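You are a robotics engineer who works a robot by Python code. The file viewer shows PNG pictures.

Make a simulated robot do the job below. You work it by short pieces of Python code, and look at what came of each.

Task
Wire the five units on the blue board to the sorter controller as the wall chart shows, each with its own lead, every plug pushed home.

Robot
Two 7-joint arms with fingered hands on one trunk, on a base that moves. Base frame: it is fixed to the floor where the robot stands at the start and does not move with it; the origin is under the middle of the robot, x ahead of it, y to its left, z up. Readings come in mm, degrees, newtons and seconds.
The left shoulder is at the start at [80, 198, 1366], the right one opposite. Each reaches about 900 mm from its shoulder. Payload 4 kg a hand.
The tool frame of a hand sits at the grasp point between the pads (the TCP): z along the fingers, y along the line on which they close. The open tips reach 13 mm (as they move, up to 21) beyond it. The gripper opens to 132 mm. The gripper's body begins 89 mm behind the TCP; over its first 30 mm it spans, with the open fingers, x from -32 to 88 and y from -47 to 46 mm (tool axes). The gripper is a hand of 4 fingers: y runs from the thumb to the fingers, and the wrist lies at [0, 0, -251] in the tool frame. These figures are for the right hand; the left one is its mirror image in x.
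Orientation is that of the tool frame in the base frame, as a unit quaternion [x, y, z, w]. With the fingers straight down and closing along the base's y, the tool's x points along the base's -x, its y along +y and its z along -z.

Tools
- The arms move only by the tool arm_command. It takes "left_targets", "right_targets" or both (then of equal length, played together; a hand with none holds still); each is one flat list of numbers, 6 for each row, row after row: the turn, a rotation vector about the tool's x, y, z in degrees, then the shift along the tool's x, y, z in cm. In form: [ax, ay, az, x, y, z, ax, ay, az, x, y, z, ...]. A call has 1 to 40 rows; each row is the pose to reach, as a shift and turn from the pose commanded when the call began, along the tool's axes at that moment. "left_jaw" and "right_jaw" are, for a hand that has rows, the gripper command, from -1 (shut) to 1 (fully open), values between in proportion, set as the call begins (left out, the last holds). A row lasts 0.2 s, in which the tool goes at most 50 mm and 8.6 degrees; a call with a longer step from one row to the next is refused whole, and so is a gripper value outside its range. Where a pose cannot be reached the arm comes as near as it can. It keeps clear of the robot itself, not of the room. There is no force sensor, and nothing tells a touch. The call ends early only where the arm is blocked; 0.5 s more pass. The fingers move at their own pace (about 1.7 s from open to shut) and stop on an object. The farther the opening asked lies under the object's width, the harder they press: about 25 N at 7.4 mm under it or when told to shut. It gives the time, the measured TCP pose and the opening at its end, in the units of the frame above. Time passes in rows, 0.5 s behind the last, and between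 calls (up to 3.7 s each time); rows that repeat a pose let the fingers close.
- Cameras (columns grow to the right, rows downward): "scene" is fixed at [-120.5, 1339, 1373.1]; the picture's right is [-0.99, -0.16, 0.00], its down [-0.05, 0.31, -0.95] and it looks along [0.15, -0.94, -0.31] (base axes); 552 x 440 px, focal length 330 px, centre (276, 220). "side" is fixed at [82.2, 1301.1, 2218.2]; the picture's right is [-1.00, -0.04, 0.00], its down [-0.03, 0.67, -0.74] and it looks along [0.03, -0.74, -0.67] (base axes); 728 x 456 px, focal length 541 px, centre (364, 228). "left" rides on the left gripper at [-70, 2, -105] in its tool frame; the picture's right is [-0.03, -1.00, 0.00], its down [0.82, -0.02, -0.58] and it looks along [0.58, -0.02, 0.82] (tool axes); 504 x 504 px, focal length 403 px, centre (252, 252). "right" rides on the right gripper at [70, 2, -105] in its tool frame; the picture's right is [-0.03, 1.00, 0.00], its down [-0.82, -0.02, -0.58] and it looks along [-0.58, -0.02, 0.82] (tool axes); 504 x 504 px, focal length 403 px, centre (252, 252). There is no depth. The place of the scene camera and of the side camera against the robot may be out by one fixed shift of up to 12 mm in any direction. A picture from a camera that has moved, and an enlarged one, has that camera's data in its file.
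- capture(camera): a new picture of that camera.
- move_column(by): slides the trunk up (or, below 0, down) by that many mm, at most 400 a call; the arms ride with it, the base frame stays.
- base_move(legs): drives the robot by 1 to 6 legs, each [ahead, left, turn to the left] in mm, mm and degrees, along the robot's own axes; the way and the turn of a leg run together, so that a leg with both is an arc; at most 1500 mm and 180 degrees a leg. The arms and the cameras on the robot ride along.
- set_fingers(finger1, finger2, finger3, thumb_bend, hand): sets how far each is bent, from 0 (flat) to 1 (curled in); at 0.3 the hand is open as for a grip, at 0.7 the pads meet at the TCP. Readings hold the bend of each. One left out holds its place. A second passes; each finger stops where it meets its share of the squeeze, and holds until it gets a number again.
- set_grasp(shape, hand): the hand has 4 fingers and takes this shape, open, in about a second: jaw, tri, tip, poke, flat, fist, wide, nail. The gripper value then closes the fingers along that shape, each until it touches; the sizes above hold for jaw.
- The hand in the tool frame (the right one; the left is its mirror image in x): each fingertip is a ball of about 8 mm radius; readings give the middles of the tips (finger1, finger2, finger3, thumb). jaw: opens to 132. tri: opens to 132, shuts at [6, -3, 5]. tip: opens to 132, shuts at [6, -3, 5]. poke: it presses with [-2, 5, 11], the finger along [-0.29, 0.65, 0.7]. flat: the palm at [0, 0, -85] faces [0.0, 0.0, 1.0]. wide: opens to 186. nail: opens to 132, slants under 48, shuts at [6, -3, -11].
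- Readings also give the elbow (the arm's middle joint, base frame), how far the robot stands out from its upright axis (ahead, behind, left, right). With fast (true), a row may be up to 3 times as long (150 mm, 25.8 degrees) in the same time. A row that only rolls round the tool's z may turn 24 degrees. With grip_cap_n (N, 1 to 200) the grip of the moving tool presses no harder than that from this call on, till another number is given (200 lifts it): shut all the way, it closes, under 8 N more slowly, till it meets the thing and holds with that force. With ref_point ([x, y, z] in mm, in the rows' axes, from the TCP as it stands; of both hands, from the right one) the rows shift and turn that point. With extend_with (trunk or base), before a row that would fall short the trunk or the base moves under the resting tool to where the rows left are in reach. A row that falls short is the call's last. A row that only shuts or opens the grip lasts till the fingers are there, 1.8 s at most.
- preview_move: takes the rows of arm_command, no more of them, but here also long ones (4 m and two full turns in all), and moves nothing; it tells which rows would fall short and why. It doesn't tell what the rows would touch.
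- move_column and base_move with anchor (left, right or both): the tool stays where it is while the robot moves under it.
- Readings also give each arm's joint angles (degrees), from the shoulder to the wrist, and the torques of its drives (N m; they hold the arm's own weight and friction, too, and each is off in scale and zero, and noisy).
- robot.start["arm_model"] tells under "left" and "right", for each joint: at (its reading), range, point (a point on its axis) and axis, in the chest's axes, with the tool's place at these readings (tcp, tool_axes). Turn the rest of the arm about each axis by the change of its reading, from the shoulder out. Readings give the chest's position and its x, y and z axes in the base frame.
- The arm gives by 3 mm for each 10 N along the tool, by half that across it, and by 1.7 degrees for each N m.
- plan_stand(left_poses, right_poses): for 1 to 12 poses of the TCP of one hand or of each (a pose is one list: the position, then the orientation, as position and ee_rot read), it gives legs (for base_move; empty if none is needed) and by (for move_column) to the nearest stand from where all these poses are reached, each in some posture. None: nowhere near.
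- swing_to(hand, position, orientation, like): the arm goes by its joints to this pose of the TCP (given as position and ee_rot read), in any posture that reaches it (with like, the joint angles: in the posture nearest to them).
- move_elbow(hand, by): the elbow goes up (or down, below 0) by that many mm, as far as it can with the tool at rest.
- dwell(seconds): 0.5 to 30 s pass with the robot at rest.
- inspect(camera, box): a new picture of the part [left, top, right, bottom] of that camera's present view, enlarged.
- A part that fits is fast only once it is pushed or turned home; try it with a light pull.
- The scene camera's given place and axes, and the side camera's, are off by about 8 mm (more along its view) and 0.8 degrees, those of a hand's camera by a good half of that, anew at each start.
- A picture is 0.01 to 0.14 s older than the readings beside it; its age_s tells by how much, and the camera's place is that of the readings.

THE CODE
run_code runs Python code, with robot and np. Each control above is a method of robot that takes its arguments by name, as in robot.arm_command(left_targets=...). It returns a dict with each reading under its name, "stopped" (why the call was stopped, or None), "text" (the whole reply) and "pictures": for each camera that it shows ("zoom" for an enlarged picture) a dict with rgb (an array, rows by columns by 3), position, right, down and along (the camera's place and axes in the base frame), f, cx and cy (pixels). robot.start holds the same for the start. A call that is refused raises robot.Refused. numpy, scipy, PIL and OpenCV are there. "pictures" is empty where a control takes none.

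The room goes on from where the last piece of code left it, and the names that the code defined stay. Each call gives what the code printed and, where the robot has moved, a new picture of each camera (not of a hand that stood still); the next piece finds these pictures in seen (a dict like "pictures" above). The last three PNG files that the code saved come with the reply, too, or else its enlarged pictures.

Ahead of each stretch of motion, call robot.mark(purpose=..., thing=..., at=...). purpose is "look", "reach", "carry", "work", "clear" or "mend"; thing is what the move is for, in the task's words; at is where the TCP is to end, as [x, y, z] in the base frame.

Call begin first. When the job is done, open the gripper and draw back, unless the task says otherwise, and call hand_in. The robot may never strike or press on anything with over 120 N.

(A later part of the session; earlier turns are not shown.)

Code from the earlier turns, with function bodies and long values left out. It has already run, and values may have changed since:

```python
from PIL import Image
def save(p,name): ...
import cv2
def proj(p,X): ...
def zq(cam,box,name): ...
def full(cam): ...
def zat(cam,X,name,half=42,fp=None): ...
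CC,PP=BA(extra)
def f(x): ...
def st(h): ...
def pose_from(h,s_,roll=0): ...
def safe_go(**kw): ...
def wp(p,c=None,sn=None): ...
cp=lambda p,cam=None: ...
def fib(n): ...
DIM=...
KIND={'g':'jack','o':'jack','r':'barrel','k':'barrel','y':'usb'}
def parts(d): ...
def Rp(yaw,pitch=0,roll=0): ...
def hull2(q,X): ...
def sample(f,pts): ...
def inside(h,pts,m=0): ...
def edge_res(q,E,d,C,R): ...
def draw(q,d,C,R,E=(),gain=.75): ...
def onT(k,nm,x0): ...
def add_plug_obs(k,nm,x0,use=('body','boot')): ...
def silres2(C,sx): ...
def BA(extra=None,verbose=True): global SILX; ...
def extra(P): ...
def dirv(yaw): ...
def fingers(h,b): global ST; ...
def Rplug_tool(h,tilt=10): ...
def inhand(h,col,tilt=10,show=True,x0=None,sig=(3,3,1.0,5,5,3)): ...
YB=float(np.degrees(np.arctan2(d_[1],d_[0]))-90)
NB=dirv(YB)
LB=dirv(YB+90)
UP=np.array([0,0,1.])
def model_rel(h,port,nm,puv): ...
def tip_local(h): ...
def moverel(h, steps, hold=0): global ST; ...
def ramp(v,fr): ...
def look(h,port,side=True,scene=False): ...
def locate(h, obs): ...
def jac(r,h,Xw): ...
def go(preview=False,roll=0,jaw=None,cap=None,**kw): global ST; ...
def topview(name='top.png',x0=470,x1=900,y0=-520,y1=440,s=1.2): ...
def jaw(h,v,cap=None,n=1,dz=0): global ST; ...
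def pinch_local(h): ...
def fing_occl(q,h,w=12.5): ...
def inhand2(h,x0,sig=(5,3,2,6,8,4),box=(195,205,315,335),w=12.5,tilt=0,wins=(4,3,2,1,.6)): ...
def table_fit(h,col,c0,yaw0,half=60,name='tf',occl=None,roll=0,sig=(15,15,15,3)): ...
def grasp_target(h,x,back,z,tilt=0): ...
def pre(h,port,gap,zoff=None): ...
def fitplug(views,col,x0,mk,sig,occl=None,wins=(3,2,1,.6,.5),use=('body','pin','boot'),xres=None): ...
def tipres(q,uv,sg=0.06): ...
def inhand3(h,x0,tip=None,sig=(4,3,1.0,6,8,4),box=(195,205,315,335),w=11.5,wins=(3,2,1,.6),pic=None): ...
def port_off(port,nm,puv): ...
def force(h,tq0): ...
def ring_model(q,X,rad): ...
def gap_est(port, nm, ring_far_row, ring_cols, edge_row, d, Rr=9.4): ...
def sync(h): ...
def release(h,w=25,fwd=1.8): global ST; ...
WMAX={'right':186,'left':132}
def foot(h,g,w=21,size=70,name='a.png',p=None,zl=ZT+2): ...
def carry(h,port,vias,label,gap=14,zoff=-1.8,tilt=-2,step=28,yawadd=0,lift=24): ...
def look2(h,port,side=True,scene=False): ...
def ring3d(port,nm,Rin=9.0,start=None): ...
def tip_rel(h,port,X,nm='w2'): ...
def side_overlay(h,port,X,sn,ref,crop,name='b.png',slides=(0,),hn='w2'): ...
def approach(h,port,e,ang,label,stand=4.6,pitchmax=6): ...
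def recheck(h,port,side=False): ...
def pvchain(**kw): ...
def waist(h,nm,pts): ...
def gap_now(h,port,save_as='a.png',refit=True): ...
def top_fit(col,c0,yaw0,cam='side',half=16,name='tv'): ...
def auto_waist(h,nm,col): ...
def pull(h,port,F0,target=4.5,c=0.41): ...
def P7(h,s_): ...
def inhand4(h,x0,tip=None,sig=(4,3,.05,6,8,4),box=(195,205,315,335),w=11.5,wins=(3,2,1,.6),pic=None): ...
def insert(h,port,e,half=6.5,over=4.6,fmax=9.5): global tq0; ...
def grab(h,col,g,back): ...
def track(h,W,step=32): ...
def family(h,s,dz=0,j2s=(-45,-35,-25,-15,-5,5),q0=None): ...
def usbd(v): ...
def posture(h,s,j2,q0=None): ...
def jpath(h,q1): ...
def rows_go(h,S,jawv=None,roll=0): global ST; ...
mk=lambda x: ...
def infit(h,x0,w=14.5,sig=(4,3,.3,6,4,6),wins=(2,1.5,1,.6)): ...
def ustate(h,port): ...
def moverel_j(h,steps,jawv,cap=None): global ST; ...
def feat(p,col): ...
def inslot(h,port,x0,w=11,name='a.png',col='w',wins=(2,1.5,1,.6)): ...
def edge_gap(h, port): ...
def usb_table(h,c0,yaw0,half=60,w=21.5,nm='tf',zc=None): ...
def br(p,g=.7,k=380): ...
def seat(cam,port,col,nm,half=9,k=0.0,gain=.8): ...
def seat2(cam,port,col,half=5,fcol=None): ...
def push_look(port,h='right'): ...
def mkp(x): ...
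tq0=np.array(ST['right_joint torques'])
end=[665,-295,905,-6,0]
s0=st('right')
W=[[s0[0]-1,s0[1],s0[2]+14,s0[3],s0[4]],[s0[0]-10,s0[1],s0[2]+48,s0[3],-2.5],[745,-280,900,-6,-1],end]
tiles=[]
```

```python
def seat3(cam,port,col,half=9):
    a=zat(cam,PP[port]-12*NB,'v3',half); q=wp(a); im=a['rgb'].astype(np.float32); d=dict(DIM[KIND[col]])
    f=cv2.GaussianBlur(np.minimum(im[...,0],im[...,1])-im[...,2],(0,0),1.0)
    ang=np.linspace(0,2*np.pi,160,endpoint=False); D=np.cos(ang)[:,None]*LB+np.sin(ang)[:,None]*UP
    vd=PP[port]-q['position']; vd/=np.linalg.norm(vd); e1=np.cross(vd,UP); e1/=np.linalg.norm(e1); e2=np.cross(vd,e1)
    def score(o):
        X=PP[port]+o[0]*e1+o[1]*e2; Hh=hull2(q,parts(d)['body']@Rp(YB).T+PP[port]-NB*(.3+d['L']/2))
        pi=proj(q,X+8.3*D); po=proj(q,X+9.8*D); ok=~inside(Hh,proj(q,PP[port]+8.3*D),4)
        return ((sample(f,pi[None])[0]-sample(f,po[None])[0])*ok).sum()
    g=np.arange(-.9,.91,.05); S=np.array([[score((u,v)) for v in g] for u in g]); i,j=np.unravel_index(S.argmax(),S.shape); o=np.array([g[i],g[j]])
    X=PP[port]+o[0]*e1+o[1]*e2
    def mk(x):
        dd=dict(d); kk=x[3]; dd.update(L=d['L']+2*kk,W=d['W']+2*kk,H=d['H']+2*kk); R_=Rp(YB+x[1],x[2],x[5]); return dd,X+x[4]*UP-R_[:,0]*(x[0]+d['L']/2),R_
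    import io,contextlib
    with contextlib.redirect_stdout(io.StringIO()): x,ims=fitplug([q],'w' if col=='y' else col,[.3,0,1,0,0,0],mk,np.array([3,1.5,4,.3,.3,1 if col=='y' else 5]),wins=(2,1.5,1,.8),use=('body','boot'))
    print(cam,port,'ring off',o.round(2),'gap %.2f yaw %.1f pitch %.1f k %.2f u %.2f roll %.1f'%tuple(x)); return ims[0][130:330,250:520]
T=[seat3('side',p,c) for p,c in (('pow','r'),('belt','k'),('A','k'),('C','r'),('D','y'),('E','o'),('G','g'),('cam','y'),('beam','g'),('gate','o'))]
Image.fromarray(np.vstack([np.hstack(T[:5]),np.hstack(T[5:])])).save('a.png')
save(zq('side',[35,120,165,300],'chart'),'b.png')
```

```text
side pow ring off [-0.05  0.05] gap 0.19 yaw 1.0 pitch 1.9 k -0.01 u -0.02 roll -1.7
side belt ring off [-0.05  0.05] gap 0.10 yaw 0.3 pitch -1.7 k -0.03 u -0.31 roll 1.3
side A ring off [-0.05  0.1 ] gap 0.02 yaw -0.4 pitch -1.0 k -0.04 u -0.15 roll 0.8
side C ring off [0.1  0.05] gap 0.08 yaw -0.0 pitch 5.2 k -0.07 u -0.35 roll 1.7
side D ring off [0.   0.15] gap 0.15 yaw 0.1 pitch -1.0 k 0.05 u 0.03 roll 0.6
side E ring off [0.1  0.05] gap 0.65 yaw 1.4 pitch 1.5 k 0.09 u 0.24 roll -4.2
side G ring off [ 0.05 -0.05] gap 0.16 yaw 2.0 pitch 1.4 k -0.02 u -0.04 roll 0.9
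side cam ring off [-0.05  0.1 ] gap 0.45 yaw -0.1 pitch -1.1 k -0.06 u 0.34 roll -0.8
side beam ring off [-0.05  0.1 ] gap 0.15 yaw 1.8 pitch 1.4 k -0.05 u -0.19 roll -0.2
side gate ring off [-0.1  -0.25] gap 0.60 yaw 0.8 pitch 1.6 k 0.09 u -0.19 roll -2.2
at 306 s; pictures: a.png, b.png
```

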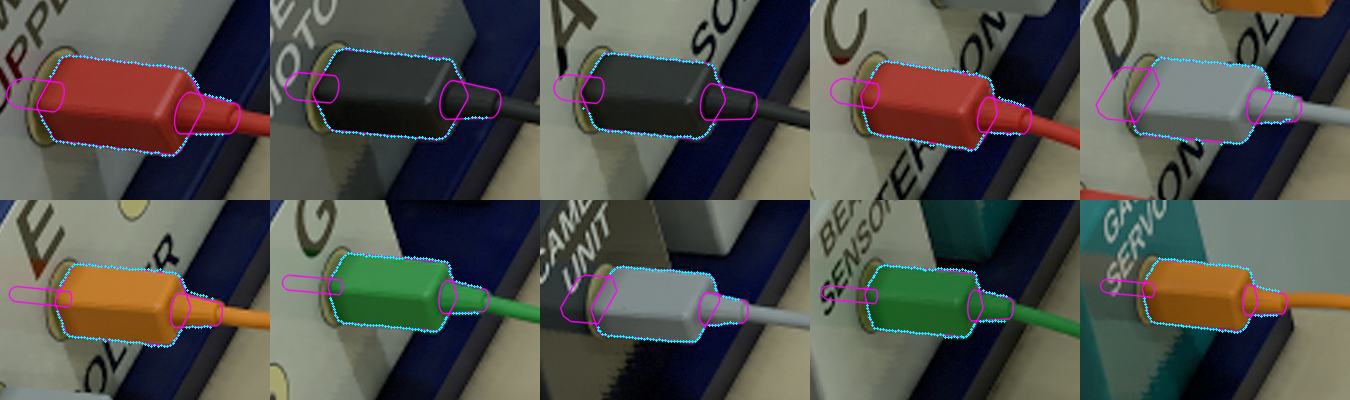

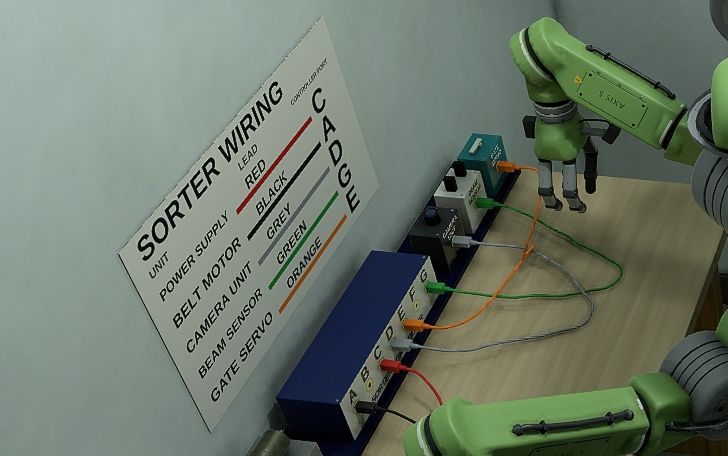

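```python
_feat1=feat
LIN=[True]
def feat(p,col):
    if LIN[0] and col in 'rog':
        rgb=p['rgb'].astype(np.float32); f=(rgb[...,0]-rgb[...,1])*(1 if col!='g' else -1)
        return cv2.GaussianBlur(f,(0,0),1.2)
    return _feat1(p,col)
T=[seat3('side',p,c) for p,c in (('pow','r'),('C','r'),('E','o'),('gate','o'),('G','g'),('beam','g'))]
for p,c in (('pow','r'),('E','o'),('gate','o'),('G','g'),('beam','g'),('cam','y')):
    try: T.append(seat3('scene',p,c,half=7))
    except Exception as ex: print(p,ex)
LIN[0]=False
Image.fromarray(np.vstack([np.hstack(T[:6]),np.hstack(T[6:12])])).save('a.png')
save(zat('scene',PP['C']-12*NB,'v5',14),'b.png')
```

```text
side pow ring off [-0.05  0.05] gap 0.16 yaw 0.5 pitch 0.9 k 0.07 u -0.15 roll -0.2
side C ring off [0.1  0.05] gap 0.14 yaw -2.1 pitch 2.7 k 0.03 u -0.45 roll 1.5
side E ring off [0.1  0.05] gap 0.43 yaw 1.1 pitch 0.3 k 0.05 u 0.08 roll 1.0
side gate ring off [-0.1  -0.25] gap 0.61 yaw 0.1 pitch 0.8 k 0.06 u -0.09 roll 1.4
side G ring off [ 0.05 -0.05] gap 0.20 yaw 1.0 pitch 1.2 k 0.01 u -0.07 roll 1.3
side beam ring off [-0.05  0.1 ] gap 0.23 yaw 0.5 pitch 1.1 k 0.06 u -0.08 roll 1.0
scene pow ring off [0.4 0.3] gap 0.22 yaw 0.0 pitch 0.2 k 0.04 u -0.01 roll 0.2
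scene E ring off [0.15 0.2 ] gap 0.39 yaw 1.1 pitch -0.0 k 0.06 u 0.05 roll 0.1
numpy/_core/fromnumeric.py:3860: RuntimeWarning: Mean of empty slice.
  return _methods._mean(a, axis=axis, dtype=dtype,
numpy/_core/_methods.py:144: RuntimeWarning: invalid value encountered in scalar divide
  ret = ret.dtype.type(ret / rcount)
scene gate ring off [0.9 0.9] gap 0.30 yaw 0.0 pitch 1.0 k 0.00 u 0.00 roll 0.0
scene G ring off [0.05 0.1 ] gap 0.19 yaw 0.7 pitch 0.4 k -0.00 u 0.09 roll 0.9
scene beam ring off [-0.15  0.45] gap -0.43 yaw -0.0 pitch 0.4 k -0.36 u -0.30 roll 3.4
scene cam ring off [-0.2   0.05] gap 0.76 yaw 0.4 pitch -1.5 k -0.15 u 0.29 roll -0.6
at 306 s; pictures: a.png, b.png
```

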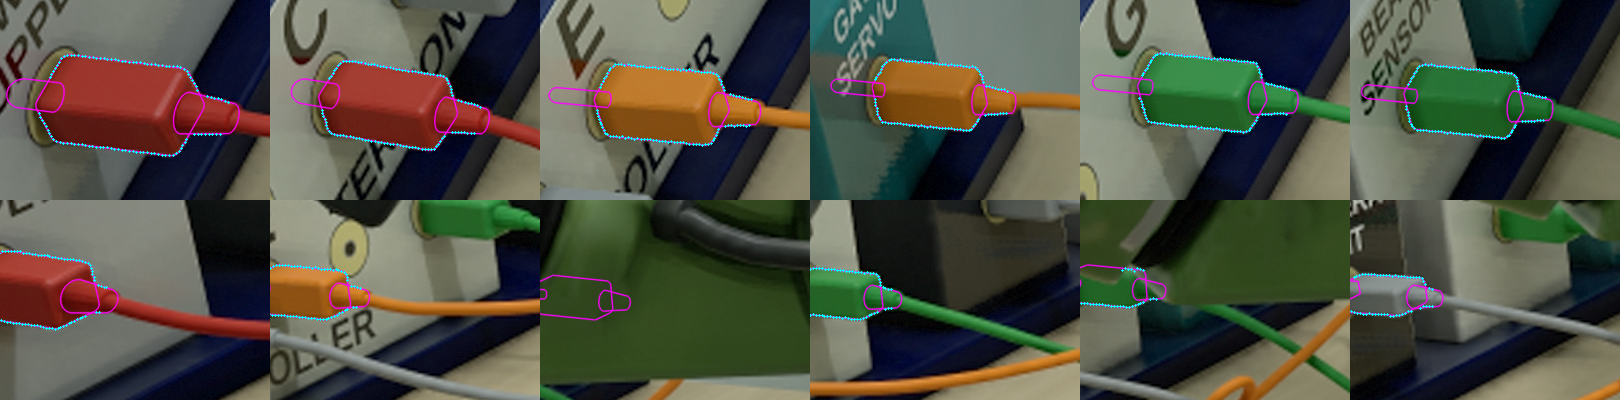

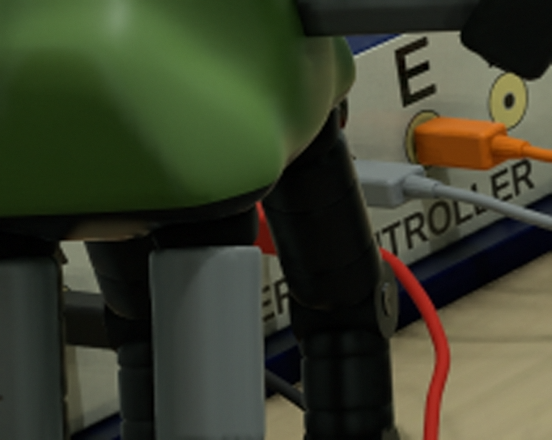

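Request:
hand_in()

```text
Handed in.
```

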